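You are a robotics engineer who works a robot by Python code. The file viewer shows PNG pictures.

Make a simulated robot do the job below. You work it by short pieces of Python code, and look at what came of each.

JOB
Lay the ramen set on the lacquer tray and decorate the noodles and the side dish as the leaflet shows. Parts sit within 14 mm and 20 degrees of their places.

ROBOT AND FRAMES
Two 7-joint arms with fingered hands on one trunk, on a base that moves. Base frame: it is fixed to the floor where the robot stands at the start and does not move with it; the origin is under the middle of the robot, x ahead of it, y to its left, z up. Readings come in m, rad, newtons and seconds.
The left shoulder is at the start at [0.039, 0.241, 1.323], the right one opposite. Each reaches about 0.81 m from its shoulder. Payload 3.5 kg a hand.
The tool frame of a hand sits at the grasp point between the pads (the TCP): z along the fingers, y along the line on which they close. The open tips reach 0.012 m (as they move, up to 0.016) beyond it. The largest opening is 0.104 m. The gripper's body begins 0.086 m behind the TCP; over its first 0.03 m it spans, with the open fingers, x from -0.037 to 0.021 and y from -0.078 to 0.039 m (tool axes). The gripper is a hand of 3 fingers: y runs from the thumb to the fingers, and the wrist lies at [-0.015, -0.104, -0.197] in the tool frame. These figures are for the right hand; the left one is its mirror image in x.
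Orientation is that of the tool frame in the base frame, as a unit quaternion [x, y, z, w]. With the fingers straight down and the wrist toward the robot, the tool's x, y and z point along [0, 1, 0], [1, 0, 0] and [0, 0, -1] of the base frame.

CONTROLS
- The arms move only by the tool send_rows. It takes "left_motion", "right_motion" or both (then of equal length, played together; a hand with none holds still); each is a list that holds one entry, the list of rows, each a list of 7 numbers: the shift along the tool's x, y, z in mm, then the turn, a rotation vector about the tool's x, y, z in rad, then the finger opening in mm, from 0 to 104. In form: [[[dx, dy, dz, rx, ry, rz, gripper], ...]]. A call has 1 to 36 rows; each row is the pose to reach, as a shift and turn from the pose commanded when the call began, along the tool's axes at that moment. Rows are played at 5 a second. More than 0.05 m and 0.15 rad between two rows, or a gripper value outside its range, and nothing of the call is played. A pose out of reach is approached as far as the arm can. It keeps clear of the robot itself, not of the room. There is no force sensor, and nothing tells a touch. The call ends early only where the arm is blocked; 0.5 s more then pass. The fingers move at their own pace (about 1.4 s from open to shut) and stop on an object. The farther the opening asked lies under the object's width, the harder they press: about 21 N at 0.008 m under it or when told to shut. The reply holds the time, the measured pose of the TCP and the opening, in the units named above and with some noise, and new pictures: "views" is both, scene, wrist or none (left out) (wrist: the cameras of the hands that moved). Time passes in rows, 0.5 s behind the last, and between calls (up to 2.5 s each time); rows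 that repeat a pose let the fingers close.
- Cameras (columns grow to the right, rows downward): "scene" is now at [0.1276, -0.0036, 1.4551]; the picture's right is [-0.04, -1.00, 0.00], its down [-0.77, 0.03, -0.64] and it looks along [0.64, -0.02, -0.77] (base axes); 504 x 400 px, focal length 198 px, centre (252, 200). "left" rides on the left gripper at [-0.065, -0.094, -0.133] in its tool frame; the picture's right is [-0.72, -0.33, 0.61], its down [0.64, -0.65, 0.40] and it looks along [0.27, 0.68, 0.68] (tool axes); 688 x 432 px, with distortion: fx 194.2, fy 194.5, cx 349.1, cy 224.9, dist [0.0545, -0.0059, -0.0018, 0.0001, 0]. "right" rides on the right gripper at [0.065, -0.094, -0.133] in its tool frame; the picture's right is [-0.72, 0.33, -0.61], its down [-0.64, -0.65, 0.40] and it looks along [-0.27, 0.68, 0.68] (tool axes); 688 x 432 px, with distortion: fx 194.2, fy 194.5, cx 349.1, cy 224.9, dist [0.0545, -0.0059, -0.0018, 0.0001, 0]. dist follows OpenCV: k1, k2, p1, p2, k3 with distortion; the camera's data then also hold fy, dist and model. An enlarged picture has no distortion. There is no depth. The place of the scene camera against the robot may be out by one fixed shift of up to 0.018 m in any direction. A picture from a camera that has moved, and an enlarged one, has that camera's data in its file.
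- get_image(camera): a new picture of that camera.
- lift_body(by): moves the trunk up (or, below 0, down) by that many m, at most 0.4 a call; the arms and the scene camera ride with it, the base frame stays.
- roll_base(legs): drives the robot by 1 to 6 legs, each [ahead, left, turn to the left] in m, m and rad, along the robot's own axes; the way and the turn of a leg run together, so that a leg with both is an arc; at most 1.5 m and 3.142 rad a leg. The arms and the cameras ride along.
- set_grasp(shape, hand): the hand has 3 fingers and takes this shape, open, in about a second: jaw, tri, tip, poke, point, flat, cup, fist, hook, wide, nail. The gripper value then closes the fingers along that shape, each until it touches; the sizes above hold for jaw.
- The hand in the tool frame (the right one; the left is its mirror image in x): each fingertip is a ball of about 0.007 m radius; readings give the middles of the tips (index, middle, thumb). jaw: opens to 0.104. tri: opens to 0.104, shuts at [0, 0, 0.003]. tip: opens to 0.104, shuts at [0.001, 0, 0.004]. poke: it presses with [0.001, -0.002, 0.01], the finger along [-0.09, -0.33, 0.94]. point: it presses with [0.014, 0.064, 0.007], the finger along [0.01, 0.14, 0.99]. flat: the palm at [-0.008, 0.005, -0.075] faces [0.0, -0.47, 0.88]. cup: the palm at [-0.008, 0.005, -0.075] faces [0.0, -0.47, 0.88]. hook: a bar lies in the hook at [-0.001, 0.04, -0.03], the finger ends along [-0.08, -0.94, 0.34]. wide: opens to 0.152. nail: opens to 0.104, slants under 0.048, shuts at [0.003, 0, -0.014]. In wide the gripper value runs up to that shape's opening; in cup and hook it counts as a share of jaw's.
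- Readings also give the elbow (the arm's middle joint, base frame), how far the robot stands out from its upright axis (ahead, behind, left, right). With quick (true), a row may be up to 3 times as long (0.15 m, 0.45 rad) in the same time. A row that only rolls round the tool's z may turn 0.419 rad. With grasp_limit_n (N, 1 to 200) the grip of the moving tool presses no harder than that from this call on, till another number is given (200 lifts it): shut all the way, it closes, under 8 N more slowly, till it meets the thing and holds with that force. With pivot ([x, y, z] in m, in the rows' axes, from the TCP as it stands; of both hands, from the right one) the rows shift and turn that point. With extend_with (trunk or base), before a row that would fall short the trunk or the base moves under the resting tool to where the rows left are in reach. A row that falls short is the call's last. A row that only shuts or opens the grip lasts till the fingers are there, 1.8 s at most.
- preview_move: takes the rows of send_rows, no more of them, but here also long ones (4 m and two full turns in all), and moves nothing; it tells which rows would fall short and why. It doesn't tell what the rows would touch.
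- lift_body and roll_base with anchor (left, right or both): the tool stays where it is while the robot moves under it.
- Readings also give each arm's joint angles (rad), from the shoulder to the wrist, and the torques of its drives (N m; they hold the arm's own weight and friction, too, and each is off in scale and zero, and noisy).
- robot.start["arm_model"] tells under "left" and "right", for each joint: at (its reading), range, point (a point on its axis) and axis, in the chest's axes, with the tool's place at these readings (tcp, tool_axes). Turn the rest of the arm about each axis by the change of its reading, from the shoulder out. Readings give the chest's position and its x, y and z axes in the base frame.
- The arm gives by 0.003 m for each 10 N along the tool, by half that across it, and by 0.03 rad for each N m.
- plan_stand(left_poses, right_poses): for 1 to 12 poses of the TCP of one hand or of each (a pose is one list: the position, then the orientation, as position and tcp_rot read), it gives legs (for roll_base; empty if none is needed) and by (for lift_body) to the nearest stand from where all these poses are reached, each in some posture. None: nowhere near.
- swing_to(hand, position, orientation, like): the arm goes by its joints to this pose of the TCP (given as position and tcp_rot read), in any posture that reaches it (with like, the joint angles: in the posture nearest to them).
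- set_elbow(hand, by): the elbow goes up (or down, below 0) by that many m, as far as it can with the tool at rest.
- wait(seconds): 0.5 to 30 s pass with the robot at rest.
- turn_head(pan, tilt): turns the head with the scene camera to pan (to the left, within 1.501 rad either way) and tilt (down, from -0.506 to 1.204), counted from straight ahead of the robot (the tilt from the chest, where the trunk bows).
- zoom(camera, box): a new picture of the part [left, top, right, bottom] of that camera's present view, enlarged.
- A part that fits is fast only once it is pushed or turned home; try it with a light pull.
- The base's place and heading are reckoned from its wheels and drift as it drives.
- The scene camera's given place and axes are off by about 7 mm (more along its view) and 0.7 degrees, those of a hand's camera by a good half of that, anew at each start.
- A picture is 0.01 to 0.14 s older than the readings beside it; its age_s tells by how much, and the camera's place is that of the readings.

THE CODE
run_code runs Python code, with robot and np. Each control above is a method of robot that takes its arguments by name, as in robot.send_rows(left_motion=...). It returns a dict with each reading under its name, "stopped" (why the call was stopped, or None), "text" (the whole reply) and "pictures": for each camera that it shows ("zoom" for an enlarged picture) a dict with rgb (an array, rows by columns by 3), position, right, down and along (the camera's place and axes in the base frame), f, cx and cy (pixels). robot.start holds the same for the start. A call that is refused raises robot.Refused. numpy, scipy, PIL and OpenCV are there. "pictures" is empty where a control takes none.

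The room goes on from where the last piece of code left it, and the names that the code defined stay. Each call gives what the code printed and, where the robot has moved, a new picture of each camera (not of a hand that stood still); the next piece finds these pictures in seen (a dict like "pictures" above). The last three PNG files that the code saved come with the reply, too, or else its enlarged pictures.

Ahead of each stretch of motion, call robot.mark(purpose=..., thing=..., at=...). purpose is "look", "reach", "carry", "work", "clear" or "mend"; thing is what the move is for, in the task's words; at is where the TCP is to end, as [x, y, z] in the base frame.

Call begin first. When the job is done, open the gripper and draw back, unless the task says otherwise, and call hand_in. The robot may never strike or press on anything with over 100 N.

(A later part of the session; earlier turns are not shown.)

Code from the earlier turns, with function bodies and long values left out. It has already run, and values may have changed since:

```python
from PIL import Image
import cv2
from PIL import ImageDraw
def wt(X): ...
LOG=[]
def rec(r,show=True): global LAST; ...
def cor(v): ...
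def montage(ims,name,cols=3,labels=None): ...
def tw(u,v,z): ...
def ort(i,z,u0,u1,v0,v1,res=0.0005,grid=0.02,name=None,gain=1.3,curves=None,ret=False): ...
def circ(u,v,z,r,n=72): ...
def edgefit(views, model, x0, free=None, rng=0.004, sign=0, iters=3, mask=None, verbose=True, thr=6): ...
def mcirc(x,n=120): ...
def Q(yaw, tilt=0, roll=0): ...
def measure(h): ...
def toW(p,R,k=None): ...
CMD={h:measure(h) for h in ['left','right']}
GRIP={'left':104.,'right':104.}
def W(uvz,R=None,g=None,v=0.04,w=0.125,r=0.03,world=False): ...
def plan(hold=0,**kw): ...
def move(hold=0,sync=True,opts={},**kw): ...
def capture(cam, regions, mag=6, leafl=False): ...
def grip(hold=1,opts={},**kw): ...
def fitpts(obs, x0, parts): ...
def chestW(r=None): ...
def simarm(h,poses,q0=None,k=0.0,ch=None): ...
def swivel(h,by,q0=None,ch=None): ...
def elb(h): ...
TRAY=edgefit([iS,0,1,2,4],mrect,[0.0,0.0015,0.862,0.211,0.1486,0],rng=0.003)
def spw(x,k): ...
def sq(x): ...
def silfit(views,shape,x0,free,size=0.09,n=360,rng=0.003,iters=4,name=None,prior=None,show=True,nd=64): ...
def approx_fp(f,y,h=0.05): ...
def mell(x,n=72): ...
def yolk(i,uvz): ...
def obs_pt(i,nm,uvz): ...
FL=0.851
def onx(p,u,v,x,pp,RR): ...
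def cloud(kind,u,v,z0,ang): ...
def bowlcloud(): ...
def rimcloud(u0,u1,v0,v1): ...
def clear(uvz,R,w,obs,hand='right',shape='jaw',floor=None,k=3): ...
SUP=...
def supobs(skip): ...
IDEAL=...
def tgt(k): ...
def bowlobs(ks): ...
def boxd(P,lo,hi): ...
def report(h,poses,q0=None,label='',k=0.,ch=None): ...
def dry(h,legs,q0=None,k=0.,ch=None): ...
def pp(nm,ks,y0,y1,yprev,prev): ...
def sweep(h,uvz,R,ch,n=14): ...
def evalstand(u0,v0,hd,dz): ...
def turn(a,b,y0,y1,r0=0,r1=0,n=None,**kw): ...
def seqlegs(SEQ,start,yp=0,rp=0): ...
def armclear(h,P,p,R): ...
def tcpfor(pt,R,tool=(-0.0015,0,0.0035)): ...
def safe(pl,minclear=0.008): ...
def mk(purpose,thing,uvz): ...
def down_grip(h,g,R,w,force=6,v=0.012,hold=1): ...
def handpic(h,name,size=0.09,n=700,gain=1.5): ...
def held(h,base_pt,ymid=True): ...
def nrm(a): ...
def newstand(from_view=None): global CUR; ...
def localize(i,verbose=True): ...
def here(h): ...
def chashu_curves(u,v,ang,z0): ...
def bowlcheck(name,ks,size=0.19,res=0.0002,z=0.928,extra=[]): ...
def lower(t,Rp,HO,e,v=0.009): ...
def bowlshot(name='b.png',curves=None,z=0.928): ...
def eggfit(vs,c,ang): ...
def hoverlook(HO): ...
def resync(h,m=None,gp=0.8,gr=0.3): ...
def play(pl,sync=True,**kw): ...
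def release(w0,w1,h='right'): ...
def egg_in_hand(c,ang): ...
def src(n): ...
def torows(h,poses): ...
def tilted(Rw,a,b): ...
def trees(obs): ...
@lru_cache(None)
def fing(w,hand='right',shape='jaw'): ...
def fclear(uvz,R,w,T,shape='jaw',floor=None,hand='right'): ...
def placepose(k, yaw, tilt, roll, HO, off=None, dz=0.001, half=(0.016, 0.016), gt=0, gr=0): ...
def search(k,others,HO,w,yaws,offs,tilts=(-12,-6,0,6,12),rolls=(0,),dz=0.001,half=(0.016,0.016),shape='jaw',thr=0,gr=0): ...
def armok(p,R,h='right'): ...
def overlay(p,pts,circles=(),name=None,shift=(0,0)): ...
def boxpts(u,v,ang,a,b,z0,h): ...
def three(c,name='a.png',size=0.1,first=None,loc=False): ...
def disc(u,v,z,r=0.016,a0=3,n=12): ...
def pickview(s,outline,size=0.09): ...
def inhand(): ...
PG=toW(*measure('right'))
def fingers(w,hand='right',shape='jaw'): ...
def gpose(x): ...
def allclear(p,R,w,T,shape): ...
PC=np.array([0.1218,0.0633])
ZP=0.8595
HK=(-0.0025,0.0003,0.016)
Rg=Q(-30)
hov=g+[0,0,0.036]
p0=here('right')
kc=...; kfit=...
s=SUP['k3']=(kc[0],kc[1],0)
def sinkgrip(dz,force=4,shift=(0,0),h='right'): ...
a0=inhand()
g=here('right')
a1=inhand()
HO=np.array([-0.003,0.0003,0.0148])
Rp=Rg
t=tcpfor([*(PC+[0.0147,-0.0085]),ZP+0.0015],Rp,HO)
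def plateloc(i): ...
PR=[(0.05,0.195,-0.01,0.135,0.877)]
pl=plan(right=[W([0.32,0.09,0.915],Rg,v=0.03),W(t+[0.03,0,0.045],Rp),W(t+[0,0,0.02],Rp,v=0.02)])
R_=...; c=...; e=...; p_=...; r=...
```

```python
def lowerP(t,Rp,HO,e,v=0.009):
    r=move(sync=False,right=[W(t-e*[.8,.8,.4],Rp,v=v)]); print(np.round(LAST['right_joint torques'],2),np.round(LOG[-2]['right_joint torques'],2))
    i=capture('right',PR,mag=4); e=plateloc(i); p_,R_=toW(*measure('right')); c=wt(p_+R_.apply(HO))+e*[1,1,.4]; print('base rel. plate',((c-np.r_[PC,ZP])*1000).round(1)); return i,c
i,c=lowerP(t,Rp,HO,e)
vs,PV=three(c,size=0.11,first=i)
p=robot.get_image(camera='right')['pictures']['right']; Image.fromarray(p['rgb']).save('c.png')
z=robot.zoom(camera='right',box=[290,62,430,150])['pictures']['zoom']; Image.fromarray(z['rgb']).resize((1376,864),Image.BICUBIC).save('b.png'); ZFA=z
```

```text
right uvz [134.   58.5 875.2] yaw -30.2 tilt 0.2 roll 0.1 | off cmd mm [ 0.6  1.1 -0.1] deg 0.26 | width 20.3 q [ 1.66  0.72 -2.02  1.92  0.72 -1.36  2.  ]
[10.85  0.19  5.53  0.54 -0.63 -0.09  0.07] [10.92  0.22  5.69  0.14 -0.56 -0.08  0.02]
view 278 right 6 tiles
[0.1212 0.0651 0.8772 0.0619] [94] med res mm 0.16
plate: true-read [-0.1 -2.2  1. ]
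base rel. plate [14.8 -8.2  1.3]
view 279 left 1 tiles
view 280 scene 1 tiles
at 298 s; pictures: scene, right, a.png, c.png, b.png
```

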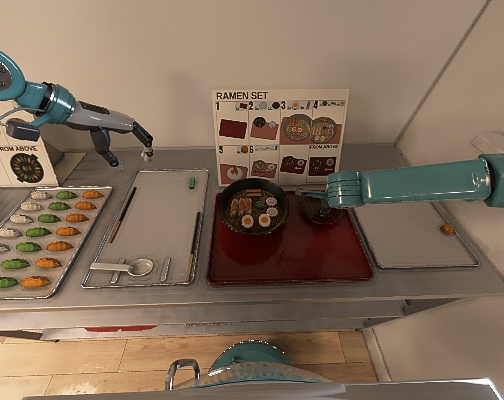

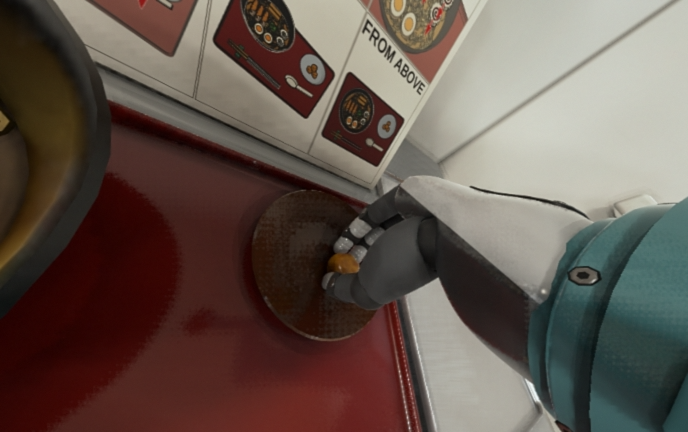

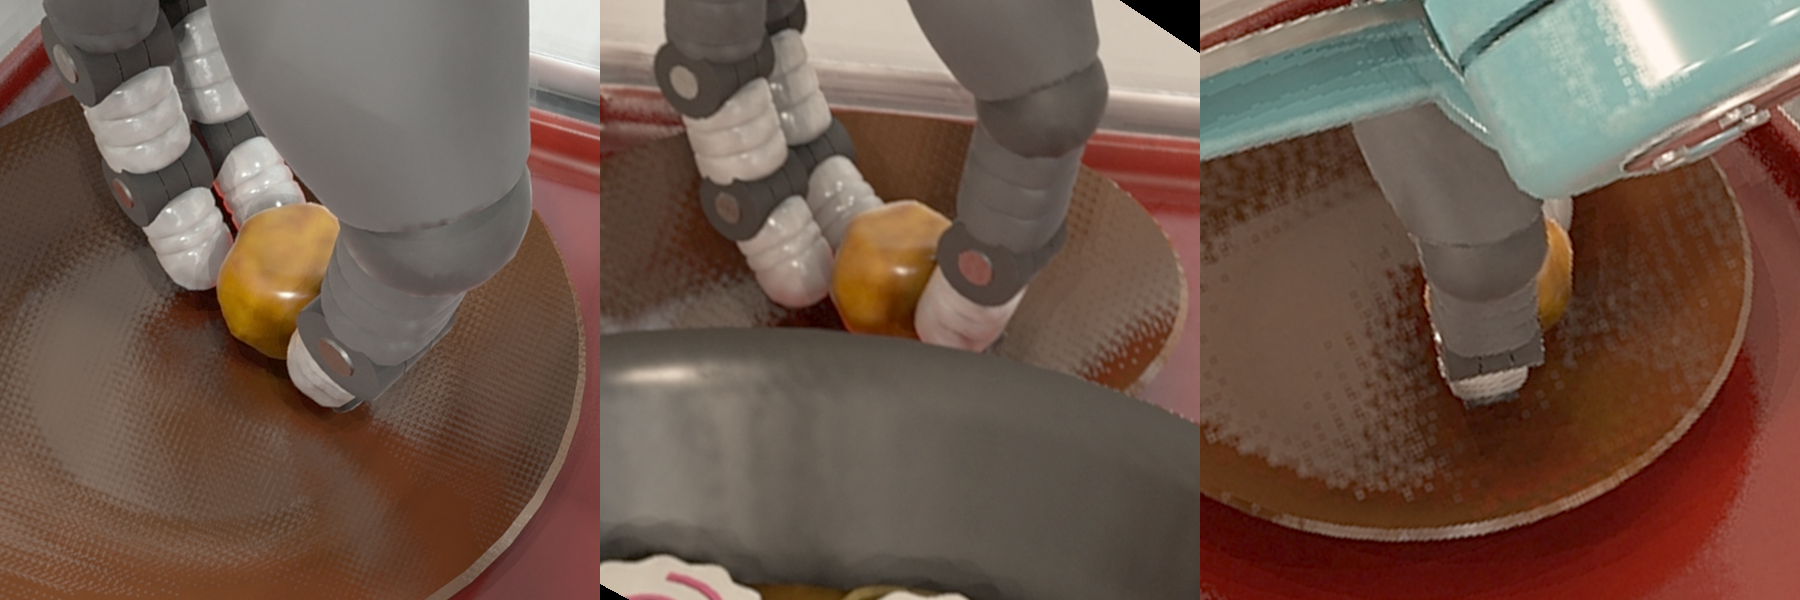

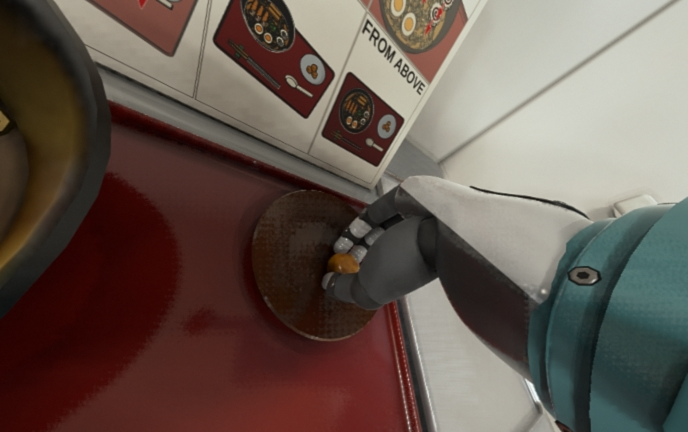

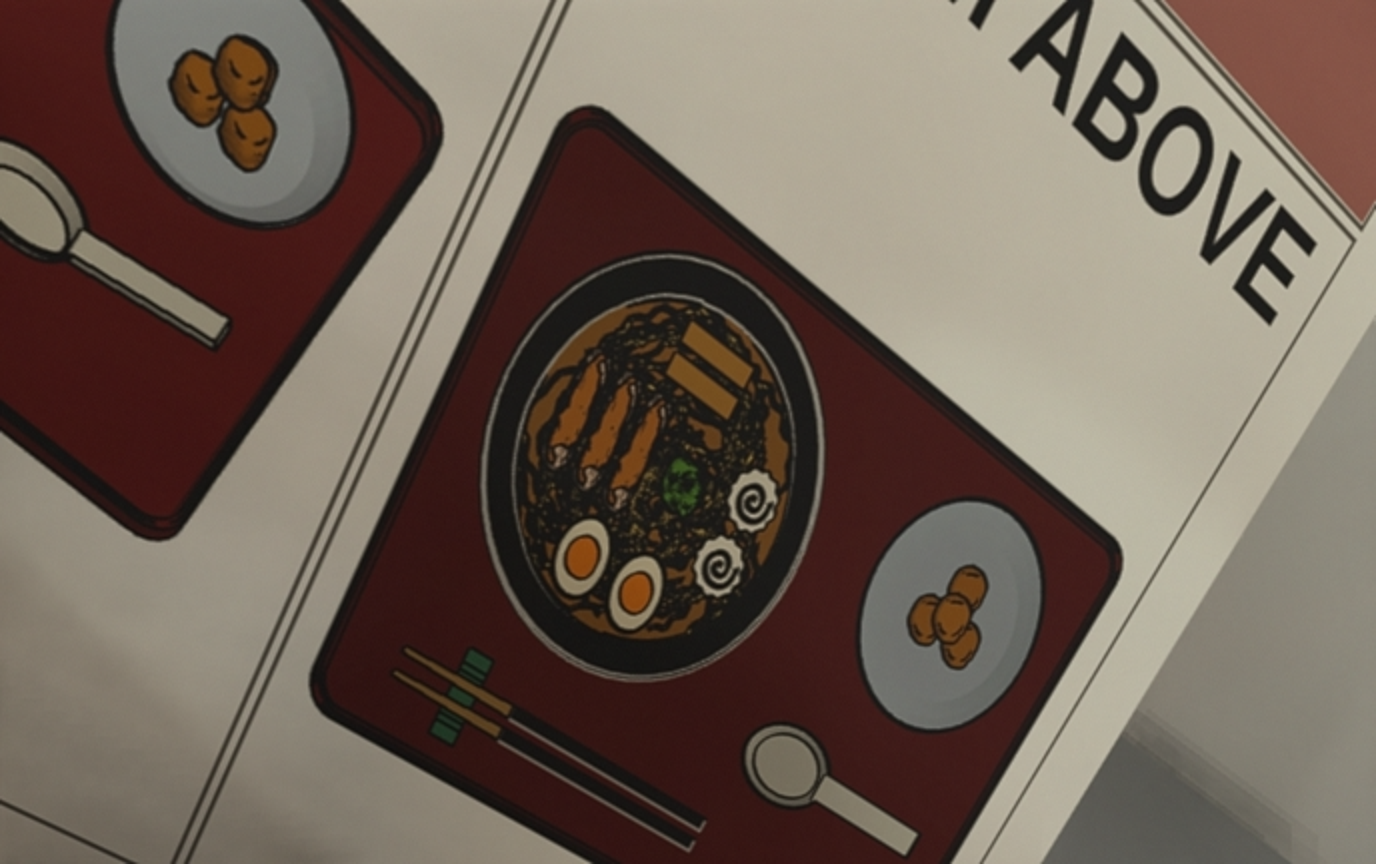

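```python
z=robot.zoom(camera='right',box=[280,68,439,168])['pictures']['zoom']; A=z['rgb']; Gy=cv2.GaussianBlur(A.astype(np.float32)[...,1],(0,0),0.7)
from scipy.ndimage import map_coordinates
m=(Gy<0.55*np.median(Gy[Gy>np.percentile(Gy,50)])).astype(np.uint8); n_,lab=cv2.connectedComponents(m); l=lab[250,400] or lab[300,330]
cnt=max(cv2.findContours((lab==l).astype(np.uint8),cv2.RETR_EXTERNAL,cv2.CHAIN_APPROX_NONE)[0],key=len)[:,0].astype(float)
ap=cv2.approxPolyDP(cnt.astype(np.float32),25,True)[:,0]; print(ap)
Ls=[]
for a,b in zip(ap,np.roll(ap,-1,0)):
    d=(b-a)/np.linalg.norm(b-a); nn=np.array([d[1],-d[0]]); nn*=np.sign(nn@(a-ap.mean(0))); P=[]
    for f in np.linspace(.15,.85,40):
        ts=np.linspace(-8,14,111); q=a+(b-a)*f+ts[:,None]*nn; v=map_coordinates(Gy,[q[:,1],q[:,0]],order=3); P.append(q[np.gradient(v).argmax()])
    P=np.array(P); c0=P.mean(0); n2=np.linalg.svd(P-c0)[2][1]; Ls.append(np.r_[n2,-n2@c0]); print(np.abs((P-c0)@n2).max().round(2))
C=np.array([np.cross(Ls[i-1],Ls[i]) for i in range(4)]); C=C[:,:2]/C[:,2:]; print(C)
order=[np.argmin(C[:,1]),np.argmax(C[:,0]),np.argmax(C[:,1]),np.argmin(C[:,0])]; K=3.2; hw,hh=210.9,150.9
H=cv2.getPerspectiveTransform(C[order].astype(np.float32),((np.array([[-hw,-hh],[hw,-hh],[hw,hh],[-hw,hh]])+[220,160])*K).astype(np.float32))
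LFA=cv2.warpPerspective(A,H,(int(440*K),int(320*K)),flags=cv2.INTER_CUBIC); LFA=(255*(LFA/255.)**0.65).astype(np.uint8)
im=Image.fromarray(LFA); d=ImageDraw.Draw(im)
def mark(u,v): x,y=(u+220)*K,(160-v)*K; d.line([x-5,y,x+5,y],fill=(0,255,255)); d.line([x,y-5,x,y+5],fill=(0,255,255))
for k,(a,b,_) in IDEAL.items(): mark(-85+a,34.3+b)
for a,b in [(0,0),(0,17),(-14.7,-8.5),(14.7,-8.5)]: mark(120+a,65.2+b)
for a,b in [(-130,-108),(-171,-101.7),(-171,-114.3),(41,-101.7),(41,-114.3),(70,-50),(180,-50)]: mark(a,b)
im.save('a.png')
```

```text
[[298.  23.]
 [180. 282.]
 [420. 417.]
 [536. 218.]]
0.11
0.11
0.12
0.11
[[296.0482  11.9238]
 [173.6208 284.3645]
 [422.5167 421.6067]
 [542.1831 219.7197]]
at 298 s; pictures: a.png
```

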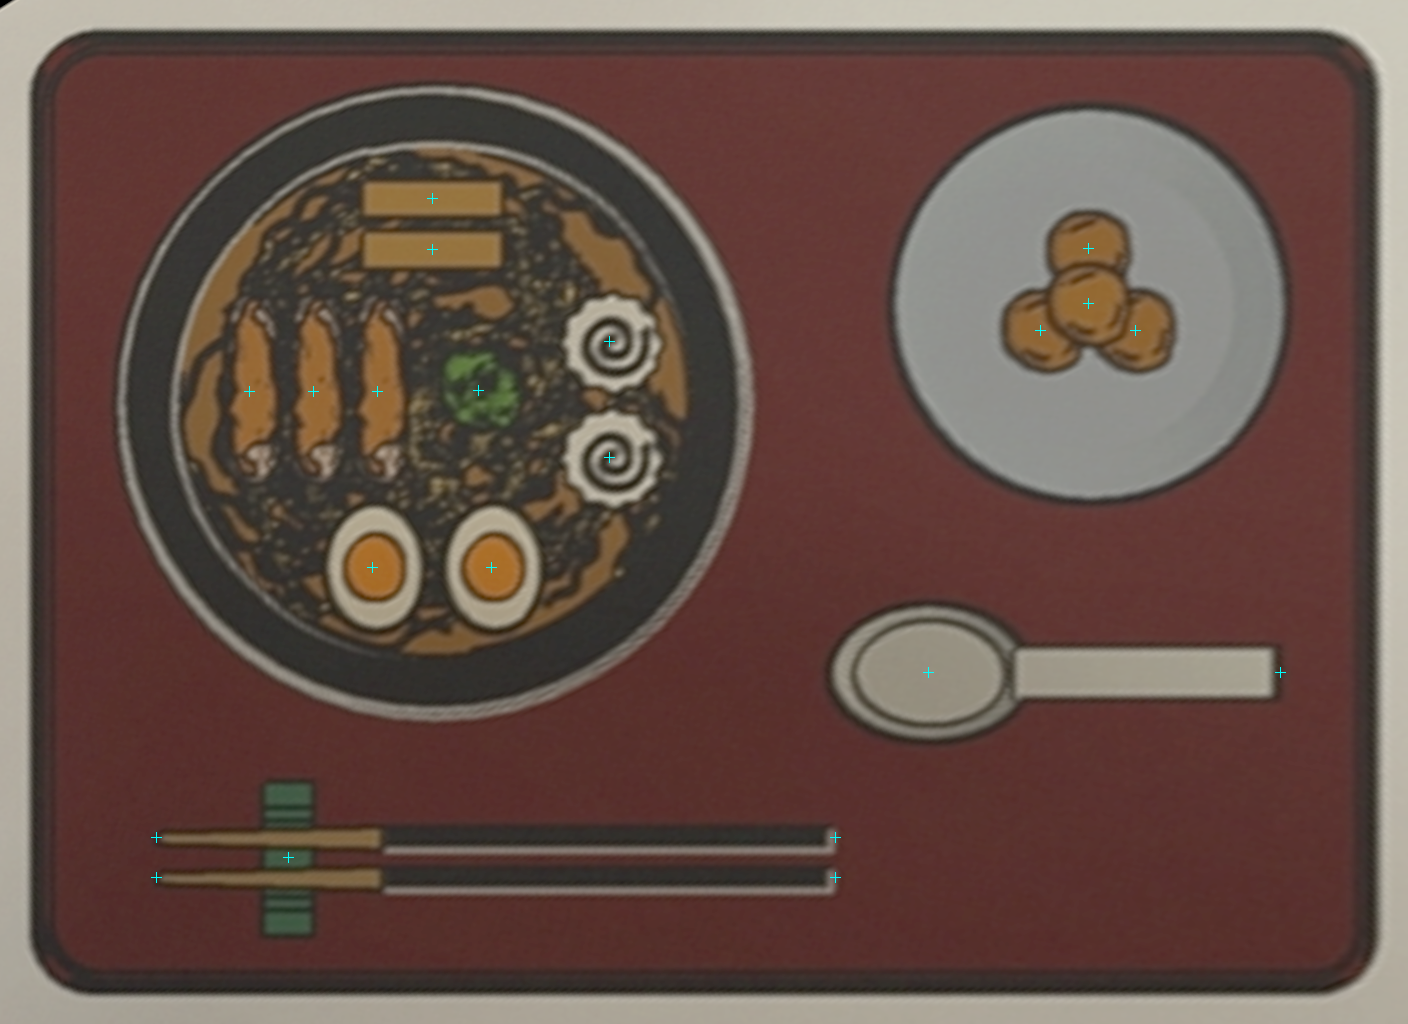

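```python
mk('clear','first chicken piece',here('right')+[0,0,0.04]); release(21,31)
s=SUP['k2']; Rg=Q(10); HK=(-0.0025,0.0003,0.015); g=tcpfor([s[0],s[1],FL],Rg,HK); hov=g+[0,0,0.03]; p0=here('right')
print(fclear(g,Rg,37,trees(supobs(['k2']))),armok(g,Rg))
pl=plan(right=[W(p0+[0,0,0.025],v=0.014),W(p0+[0.01,0.003,0.05],Q(-26),34,v=0.025),W(hov+[-0.04,-0.025,0.025],Q(5),37),W(hov,Rg,37,v=0.025)])
def plateshot(name='b.png',z=0.87):
    iS=capture('scene',PR); iL=capture('left',PR)
    montage([ort(k,z,0.05,0.195,-0.01,0.135,res=0.0002,grid=0.01) for k in (iS,iL)],name,2); return iS,iL
if safe(pl):
    mk('reach','second chicken piece',g); r=play(pl)
    reg=[(s[0]-.035,s[0]+.035,s[1]-.035,s[1]+.035,0.861)]
    iR=capture('right',reg,mag=4); iL=capture('left',reg,mag=6); kc=kfit(iR,s); kfit(iL,s)
    montage([ort(k,0.861,s[0]-.035,s[0]+.035,s[1]-.035,s[1]+.035,res=0.00014,grid=0.01) for k in (iR,iL)],'a.png',2)
    iS,iL=plateshot()
```

```text
Traceback (most recent call last):
  File "code173", line 1, in <module>
    mk('clear','first chicken piece',here('right')+[0,0,0.04]); release(21,31)
                                     ~~~~^^^^^^^^^
  File "code66", line 3, in here
    def here(h): return wt(toW(*CMD[h])[0])
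                        ~~^^^^^^^^^^^^^^^^^
  File "code10", line 2, in wt
    def wt(X): X=np.asarray(X); return np.array([(X-C)@U,(X-C)@Vv,X[...,2]]).T
                                                  ~^~
ValueError: operands could not be broadcast together with shapes (3,) (4,2)
at 298 s; pictures: none, as the robot has not moved
```

```python
import linecache,re,types
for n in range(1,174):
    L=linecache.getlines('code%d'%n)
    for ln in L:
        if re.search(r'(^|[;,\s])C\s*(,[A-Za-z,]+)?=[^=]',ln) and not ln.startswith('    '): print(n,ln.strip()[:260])
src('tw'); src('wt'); print(TRAY)
import dis
def gl(code):
    s={i.argval for i in dis.get_instructions(code) if i.opname=='LOAD_GLOBAL'}
    for c_ in code.co_consts:
        if isinstance(c_,types.CodeType): s|=gl(c_)
    return s
used={}
for n,f_ in list(globals().items()):
    if isinstance(f_,types.FunctionType) and f_.__globals__ is globals():
        for x_ in gl(f_.__code__):
            if x_ in globals() and not callable(globals()[x_]) and not isinstance(globals()[x_],types.ModuleType): used.setdefault(x_,[]).append(n)
print({k:v[:4] for k,v in used.items()})
```

```text
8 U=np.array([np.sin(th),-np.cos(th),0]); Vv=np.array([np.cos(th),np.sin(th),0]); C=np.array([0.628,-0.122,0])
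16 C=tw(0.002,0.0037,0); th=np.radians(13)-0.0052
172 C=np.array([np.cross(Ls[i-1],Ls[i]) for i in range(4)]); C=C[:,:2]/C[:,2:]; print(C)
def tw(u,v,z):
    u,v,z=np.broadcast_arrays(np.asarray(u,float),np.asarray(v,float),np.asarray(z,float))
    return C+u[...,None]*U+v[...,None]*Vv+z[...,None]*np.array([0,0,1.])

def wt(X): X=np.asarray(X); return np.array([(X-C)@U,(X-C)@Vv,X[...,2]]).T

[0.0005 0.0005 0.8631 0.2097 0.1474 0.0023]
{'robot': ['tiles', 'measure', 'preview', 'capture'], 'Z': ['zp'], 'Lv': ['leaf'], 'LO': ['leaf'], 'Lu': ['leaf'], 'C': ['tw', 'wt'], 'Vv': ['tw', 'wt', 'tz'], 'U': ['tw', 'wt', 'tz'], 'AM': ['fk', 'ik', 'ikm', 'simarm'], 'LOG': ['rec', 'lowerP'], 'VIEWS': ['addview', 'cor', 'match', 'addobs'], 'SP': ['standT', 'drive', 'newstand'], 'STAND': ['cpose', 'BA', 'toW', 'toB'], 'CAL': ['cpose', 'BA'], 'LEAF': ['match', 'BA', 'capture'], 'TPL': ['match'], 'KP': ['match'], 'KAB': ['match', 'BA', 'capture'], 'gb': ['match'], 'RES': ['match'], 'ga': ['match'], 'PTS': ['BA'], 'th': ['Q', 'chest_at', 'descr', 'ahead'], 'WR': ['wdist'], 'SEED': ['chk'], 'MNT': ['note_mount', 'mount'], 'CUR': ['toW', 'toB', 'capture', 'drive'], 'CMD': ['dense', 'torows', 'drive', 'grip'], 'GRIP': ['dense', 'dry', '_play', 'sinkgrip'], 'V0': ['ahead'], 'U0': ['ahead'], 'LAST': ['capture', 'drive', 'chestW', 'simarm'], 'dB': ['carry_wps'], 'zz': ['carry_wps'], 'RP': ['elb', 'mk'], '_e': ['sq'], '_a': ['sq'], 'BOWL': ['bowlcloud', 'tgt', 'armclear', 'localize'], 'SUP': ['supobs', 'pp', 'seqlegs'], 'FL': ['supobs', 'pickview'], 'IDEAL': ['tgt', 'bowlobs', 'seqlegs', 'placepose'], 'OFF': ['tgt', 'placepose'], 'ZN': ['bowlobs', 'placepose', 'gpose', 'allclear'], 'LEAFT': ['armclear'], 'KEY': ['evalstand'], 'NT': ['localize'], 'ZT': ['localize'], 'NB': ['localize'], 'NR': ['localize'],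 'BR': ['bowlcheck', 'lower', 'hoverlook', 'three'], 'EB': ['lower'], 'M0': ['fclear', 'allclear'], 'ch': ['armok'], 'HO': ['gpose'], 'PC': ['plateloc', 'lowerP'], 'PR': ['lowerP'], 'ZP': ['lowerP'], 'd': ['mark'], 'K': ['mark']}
at 298 s; pictures: none, as the robot has not moved
```

```python
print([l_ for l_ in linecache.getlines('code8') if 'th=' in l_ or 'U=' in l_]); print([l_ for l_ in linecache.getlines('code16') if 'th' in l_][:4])
t0_=np.radians(13); C=np.array([0.628,-0.122,0])+0.002*np.array([np.sin(t0_),-np.cos(t0_),0])+0.0037*np.array([np.cos(t0_),np.sin(t0_),0]); C_SAVE=C.copy()
print(C,wt(PG[0]),wt(toW(*measure('right'))[0]))
edgefit([261],mcirc,[0.1215,0.0643,0.878,0.0625],free=[0,1],rng=0.003)
```

```text
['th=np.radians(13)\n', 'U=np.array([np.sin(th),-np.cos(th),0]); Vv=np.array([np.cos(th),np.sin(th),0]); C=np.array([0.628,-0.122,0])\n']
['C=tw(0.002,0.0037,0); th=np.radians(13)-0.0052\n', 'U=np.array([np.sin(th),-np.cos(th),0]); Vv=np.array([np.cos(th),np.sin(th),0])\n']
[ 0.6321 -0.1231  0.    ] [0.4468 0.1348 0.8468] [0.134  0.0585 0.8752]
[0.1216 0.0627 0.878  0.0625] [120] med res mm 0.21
at 298 s; pictures: none, as the robot has not moved
```

```python
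mk('clear','first chicken piece',here('right')+[0,0,0.04]); release(21,31)
s=SUP['k2']; Rg=Q(10); HK=(-0.0025,0.0003,0.015); g=tcpfor([s[0],s[1],FL],Rg,HK); hov=g+[0,0,0.03]; p0=here('right')
print(fclear(g,Rg,37,trees(supobs(['k2']))),armok(g,Rg))
pl=plan(right=[W(p0+[0,0,0.025],v=0.014),W(p0+[0.01,0.003,0.05],Q(-26),34,v=0.025),W(hov+[-0.04,-0.025,0.025],Q(5),37),W(hov,Rg,37,v=0.025)])
def plateshot(name='b.png',z=0.87):
    iS=capture('scene',PR); iL=capture('left',PR)
    montage([ort(k,z,0.05,0.195,-0.01,0.135,res=0.0002,grid=0.01) for k in (iS,iL)],name,2); return iS,iL
if safe(pl):
    mk('reach','second chicken piece',g); r=play(pl)
    reg=[(s[0]-.035,s[0]+.035,s[1]-.035,s[1]+.035,0.861)]
    iR=capture('right',reg,mag=4); iL=capture('left',reg,mag=6); kc=kfit(iR,s); kfit(iL,s)
    montage([ort(k,0.861,s[0]-.035,s[0]+.035,s[1]-.035,s[1]+.035,res=0.00014,grid=0.01) for k in (iR,iL)],'a.png',2)
    iS,iL=plateshot()
```

```text
right uvz [133.9  58.4 875.5] yaw -30.2 tilt 0.2 roll 0.1 | off cmd mm [0.5 1.  0.2] deg 0.28 | width 30.3 q [ 1.66  0.72 -2.02  1.92  0.72 -1.36  2.  ]
[ 22.6  23.1 -23.5]
(0.2, 'i-k1') (np.float64(0.051), np.float64(1.05), np.float64(1.09))
right      n=11 clear 0.049 bowl9 | margin 0.48 j3 | err 0.000 | end [ 1.66  0.94 -1.97  1.13  1.76 -0.53 -0.02] elbow [ 0.37 -0.19  1.2 ]
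right uvz [327.1 170.5 896.7] yaw 9.8 tilt 0.1 roll -0.1 | off cmd mm [0.5 0.3 0.7] deg 0.21 | width 36.7 q [ 1.65  0.94 -1.96  1.13  1.74 -0.53 -0.01]
view 281 right 2 tiles
view 282 left 1 tiles
blob 281 0.3274 0.1706 area 567.64
blob 282 0.3304 0.1678 area 1259.3600000000001
view 283 scene 1 tiles
view 284 left 2 tiles
at 302 s; pictures: scene, right, a.png, b.png
```

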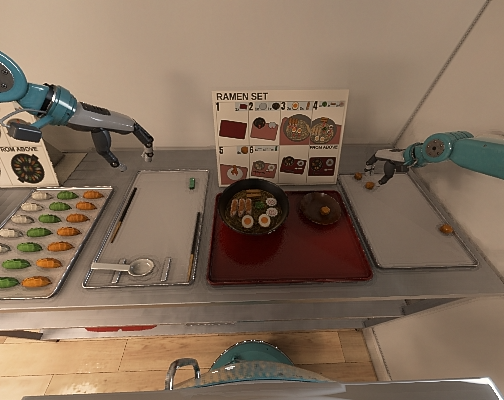

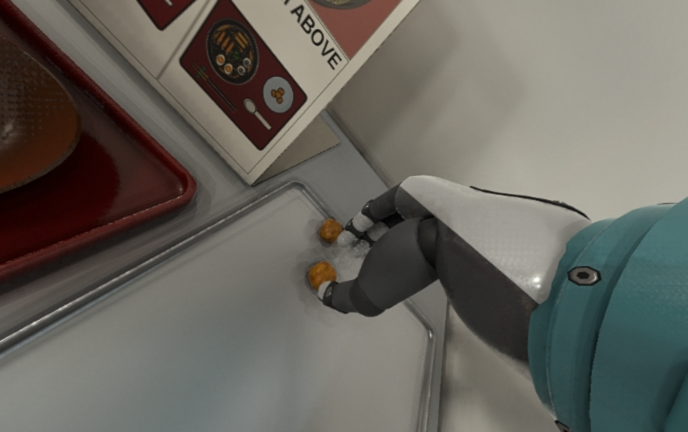

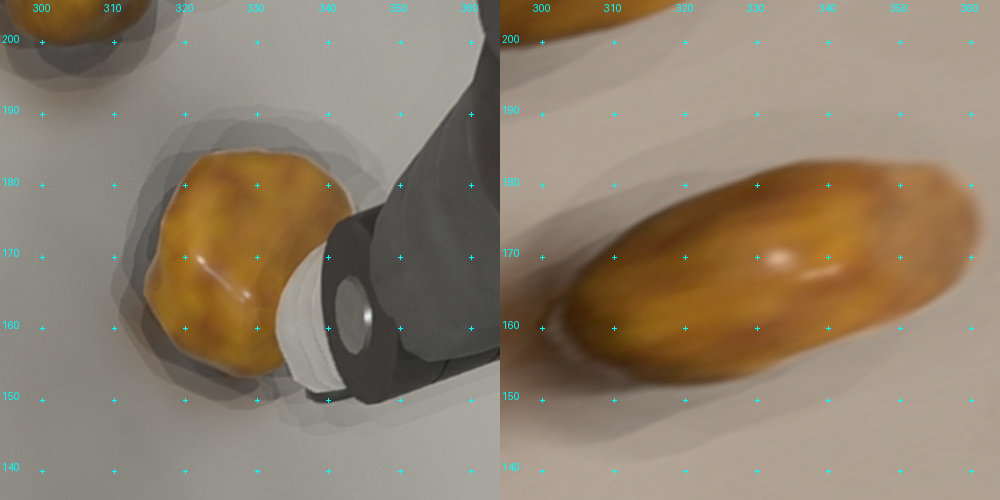

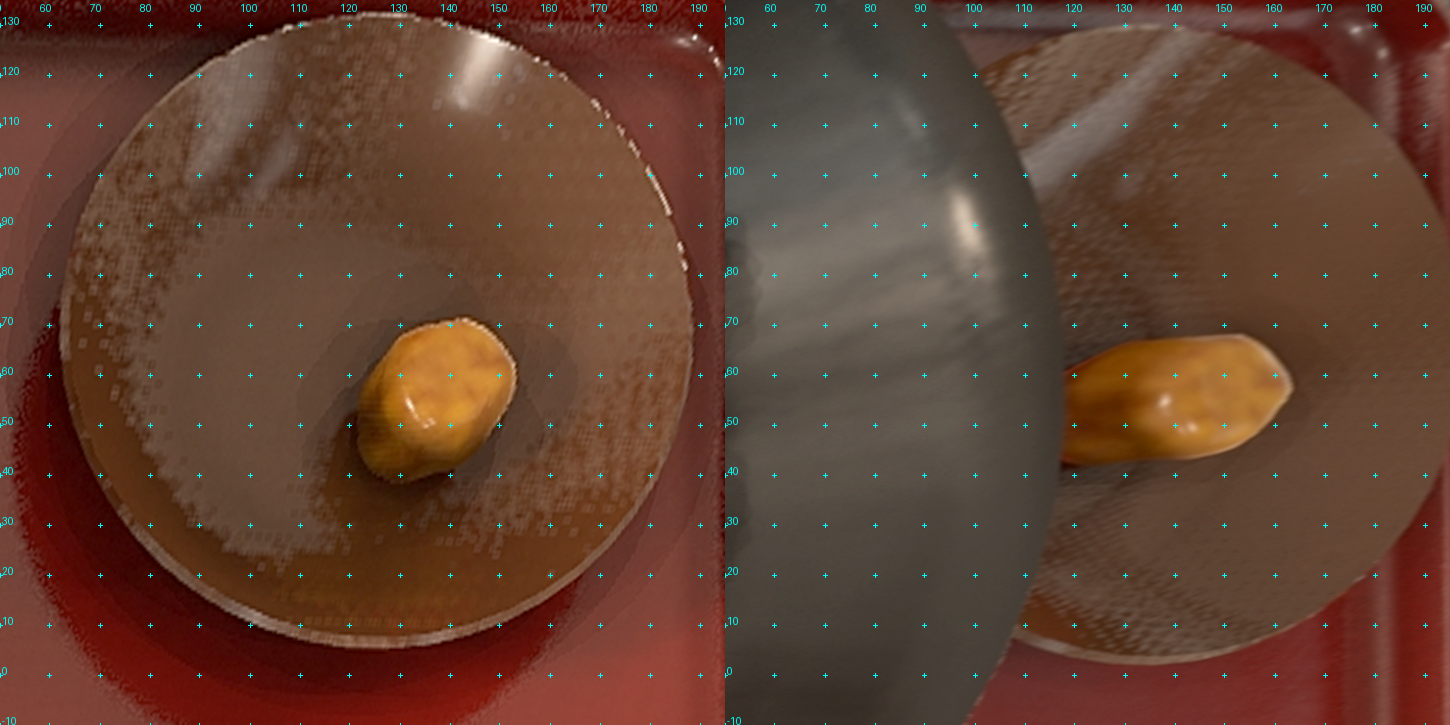

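```python
s=SUP['k2']=(0.3292,0.1696,0); SUP['k1']=(0.3048,0.2175,0); Rg=Q(-12); g=tcpfor([s[0],s[1],FL],Rg,(-0.0025,0.0003,0.0153)); print(fclear(g,Rg,37,trees(supobs(['k2']))))
r=move(sync=False,right=[W(g+[0,0,0.016],Rg,37,v=0.012),W(g,Rg,37,v=0.009)])
print(np.array(r['right_fingertips'])*1000,np.round(LAST['right_joint torques'],2),np.round(LOG[-2]['right_joint torques'],2))
vs=pickview(s,disc(s[0],s[1],0.861,r=0.0125),size=0.08); kfit(vs[0],s)
```

```text
(6.8, 'i-k1')
right uvz [326.2 170.3 866.6] yaw -12.0 tilt 0.2 roll -0.0 | off cmd mm [-0.5  0.4  0.3] deg 0.18 | width 36.7 q [ 1.68  0.88 -2.11  1.22  1.18 -0.55  0.93]
[[  5.9  25.8   4.1]
 [-11.6  25.7   4.2]
 [  0.9 -25.6   3.3]] [11.96  0.96  5.15 -1.12 -0.24  0.56  0.06] [11.69  0.08  5.35 -1.02  0.03  0.74  0.09]
view 285 right 2 tiles
view 286 left 1 tiles
view 287 scene 1 tiles
blob 285 0.3288 0.1699 area 679.5600000000001
at 304 s; pictures: scene, right, a.png
```

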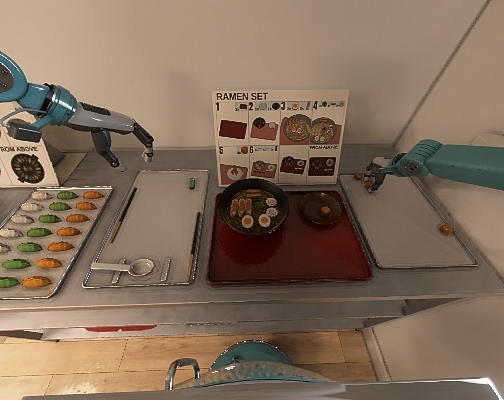

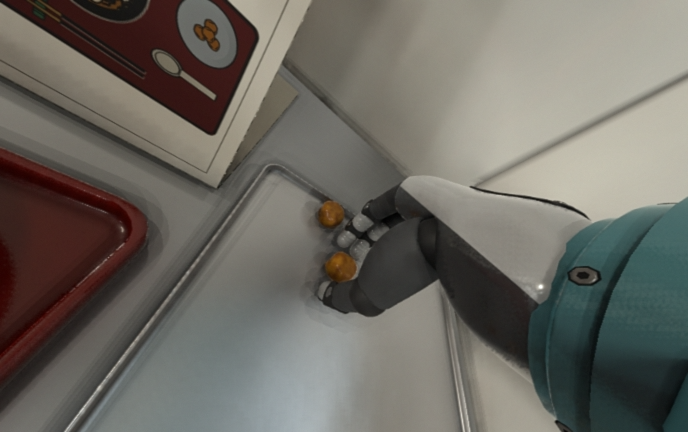

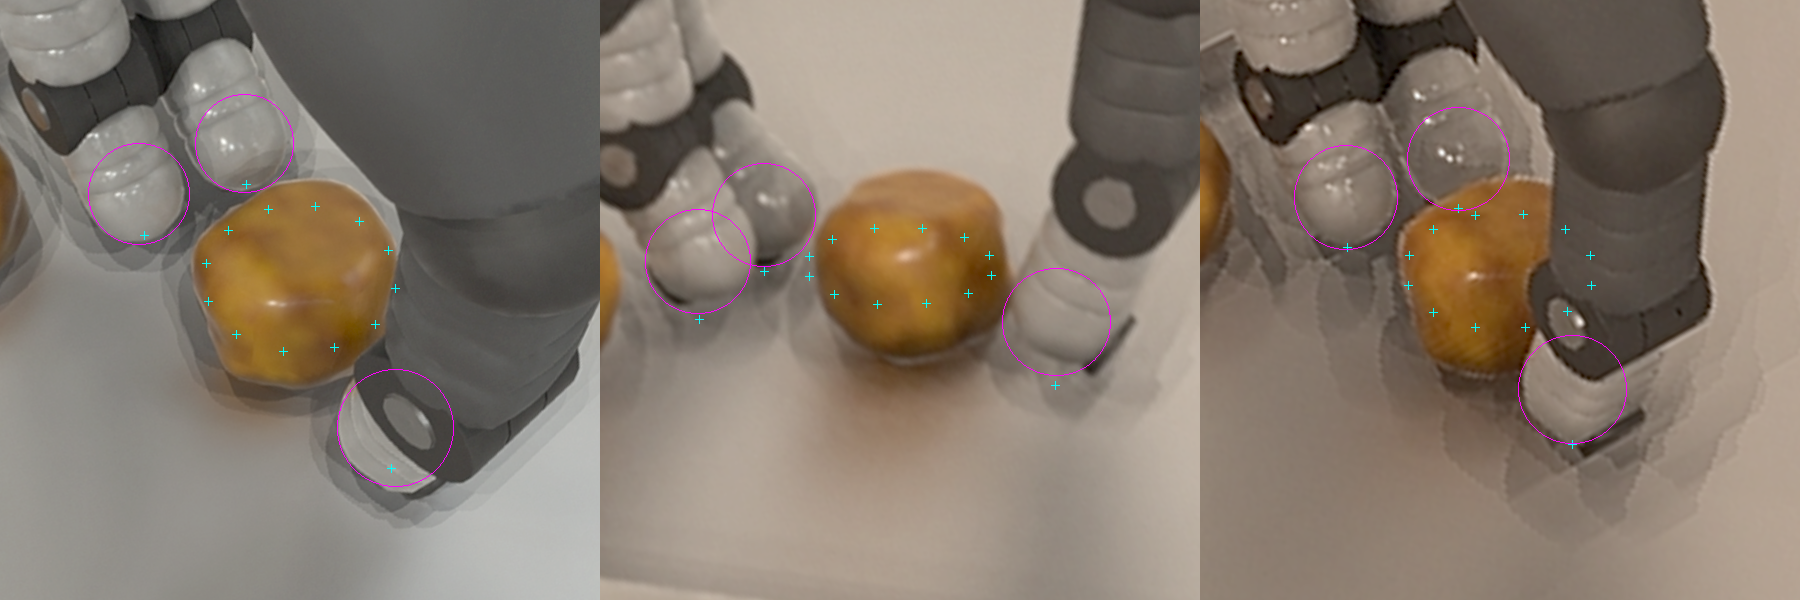

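```python
def closelift(t,thing,force=4,dz=0.0,up=0.02):
    r=sinkgrip(dz,force) if dz else grip(1,opts=dict(grasp_limit_n=force),right=0)
    f0=np.array(r['right_fingertips']); a0=inhand(); mk('carry',thing,t)
    r=move(sync=False,right=[W(here('right')+[0,0,up],v=0.011)]); f1=np.array(r['right_fingertips']); print((f0*1000).round(1).tolist(),(f1*1000).round(1).tolist())
    a1=inhand(); montage([a0,a1,(127+(a1.astype(int)-a0)//2).astype(np.uint8)],'b.png',3)
    return np.abs(f1-f0)[:,1].max()<0.002 and f1[0,1]-f1[2,1]>0.03
HO=np.array([-0.0028,0.0003,0.015]); Rp=Q(20); t=tcpfor([*(PC+[-0.0140,-0.0083]),ZP+0.0015],Rp,HO); SUP.pop('k2',None)
KP_={'a':(15,-8.1)}
def plateobs():
    d={k:cloud('k',PC[0]+a/1000,PC[1]+b/1000,ZP-0.001,0) for k,(a,b) in KP_.items()}
    d['plate']=np.concatenate([circ(PC[0],PC[1],z,r,200) for r,z in zip(np.linspace(.034,.0625,25),ZP+0.018*np.linspace(0,1,25)**1.3)]); return d
print(fclear(t,Rp,30,trees(plateobs())))
def platehover(t,Rp,HO,wps):
    pl=plan(right=wps+[W(t+[0,0.0012,0.024],Rp,v=0.02)])
    if not safe(pl): return
    r=play(pl); i=capture('right',PR,mag=4); e=plateloc(i); p_,R_=toW(*measure('right')); c=wt(p_+R_.apply(HO))+e; print(c,np.array(r['right_fingertips'])[:,1]*1000)
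    vs,PV=three(c,size=0.13,first=i)
    montage([overlay(p,disc(c[0]-d[0],c[1]-d[1],c[2]+0.0105-d[2],r=0.0125)) for p,d in zip(PV,[e,0*e,0*e])],'a.png',3); return e
if closelift(t,'second chicken piece'): e=platehover(t,Rp,HO,[W([0.30,0.145,0.92],Q(-8),v=0.03),W(t+[0.025,0.012,0.05],Rp)])
```

```text
(2.5, 'i-plate')
right uvz [326.4 170.  866.5] yaw -11.9 tilt 0.2 roll -0.0 | off cmd mm [-0.3  0.2  0.2] deg 0.18 | width 19.6 q [ 1.68  0.88 -2.11  1.22  1.18 -0.55  0.93]
view 288 right 2 tiles
right uvz [326.4 169.5 886.1] yaw -11.9 tilt 0.1 roll -0.1 | off cmd mm [-0.3 -0.3 -0.2] deg 0.16 | width 18.9 q [ 1.72  0.9  -2.1   1.26  1.19 -0.59  0.91]
[[4.8, 15.0, 3.7], [-11.6, 13.3, 4.7], [0.4, -20.4, 3.0]] [[4.8, 15.0, 3.7], [-11.6, 13.3, 4.7], [0.1, -18.8, 2.8]]
view 289 right 2 tiles
right      n=10 clear 0.080 table8 | margin 0.46 j3 | err 0.000 | end [ 1.76  0.89 -2.07  1.96  0.79 -0.75  1.13] elbow [ 0.37 -0.18  1.22]
right uvz [103.   54.9 898.3] yaw 20.3 tilt -0.3 roll 0.0 | off cmd mm [-2.3 -0.  -1.7] deg 0.44 | width 18.0 q [ 1.76  0.89 -2.06  1.96  0.8  -0.75  1.12]
view 290 right 6 tiles
[0.1205 0.063  0.8772 0.0614] [96] med res mm 0.14
plate: true-read [ 0.6 -1.6  2.6]
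[0.1061 0.0545 0.8859] [ 14.2  13.8 -18.8]
view 291 left 1 tiles
view 292 scene 1 tiles
at 309 s; pictures: scene, right, b.png, a.png
```

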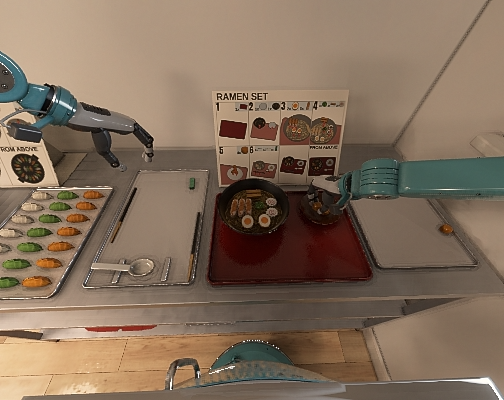

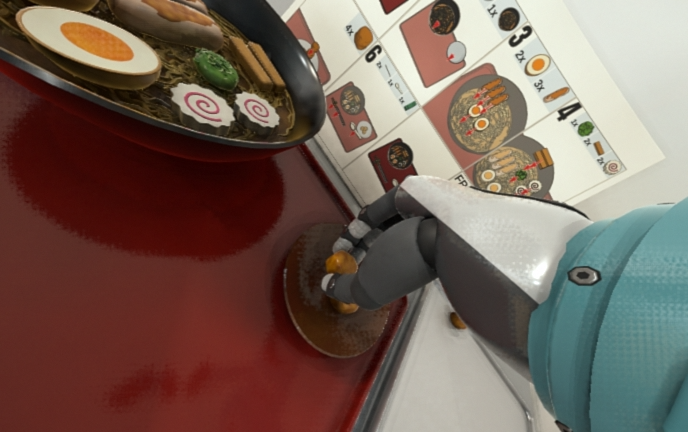

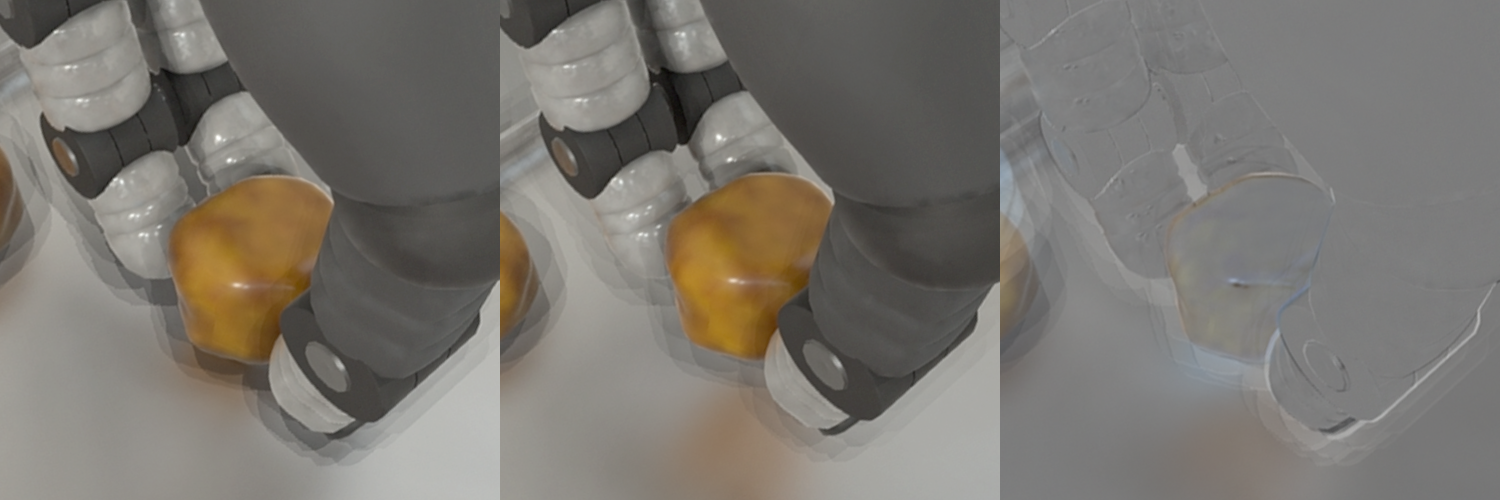

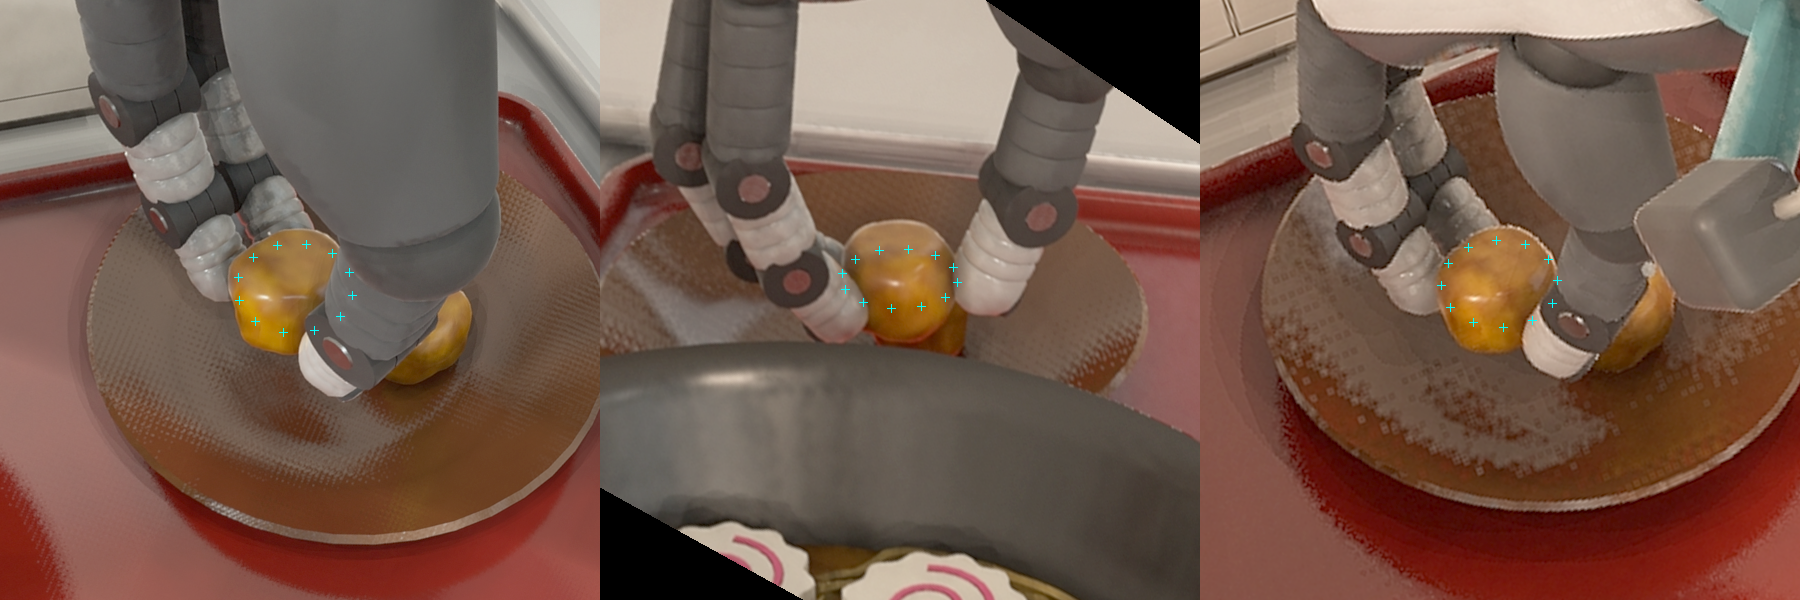

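```python
HO=np.array([-0.0028,-0.0006,0.015]); t=tcpfor([*(PC+[-0.0138,-0.0083]),ZP+0.0017],Rp,HO)
i,c=lowerP(t,Rp,HO,e); vs,PV=three(c,size=0.11,first=i)
```

```text
right uvz [105.9  56.2 876.9] yaw 20.1 tilt 0.2 roll -0.1 | off cmd mm [1.2 0.3 1.7] deg 0.21 | width 18.0 q [ 1.69  0.88 -2.05  1.92  0.72 -0.72  1.16]
[10.32 -0.11  5.95  0.35 -0.33  0.39  0.06] [10.46  0.54  6.16  0.34 -0.27  0.46  0.03]
view 293 right 6 tiles
[0.1222 0.0642 0.8772 0.0621] [89] med res mm 0.09
plate: true-read [-0.6 -1.4  0.6]
base rel. plate [-13.6  -8.1   2.6]
view 294 left 1 tiles
view 295 scene 1 tiles
at 310 s; pictures: scene, right, a.png
```

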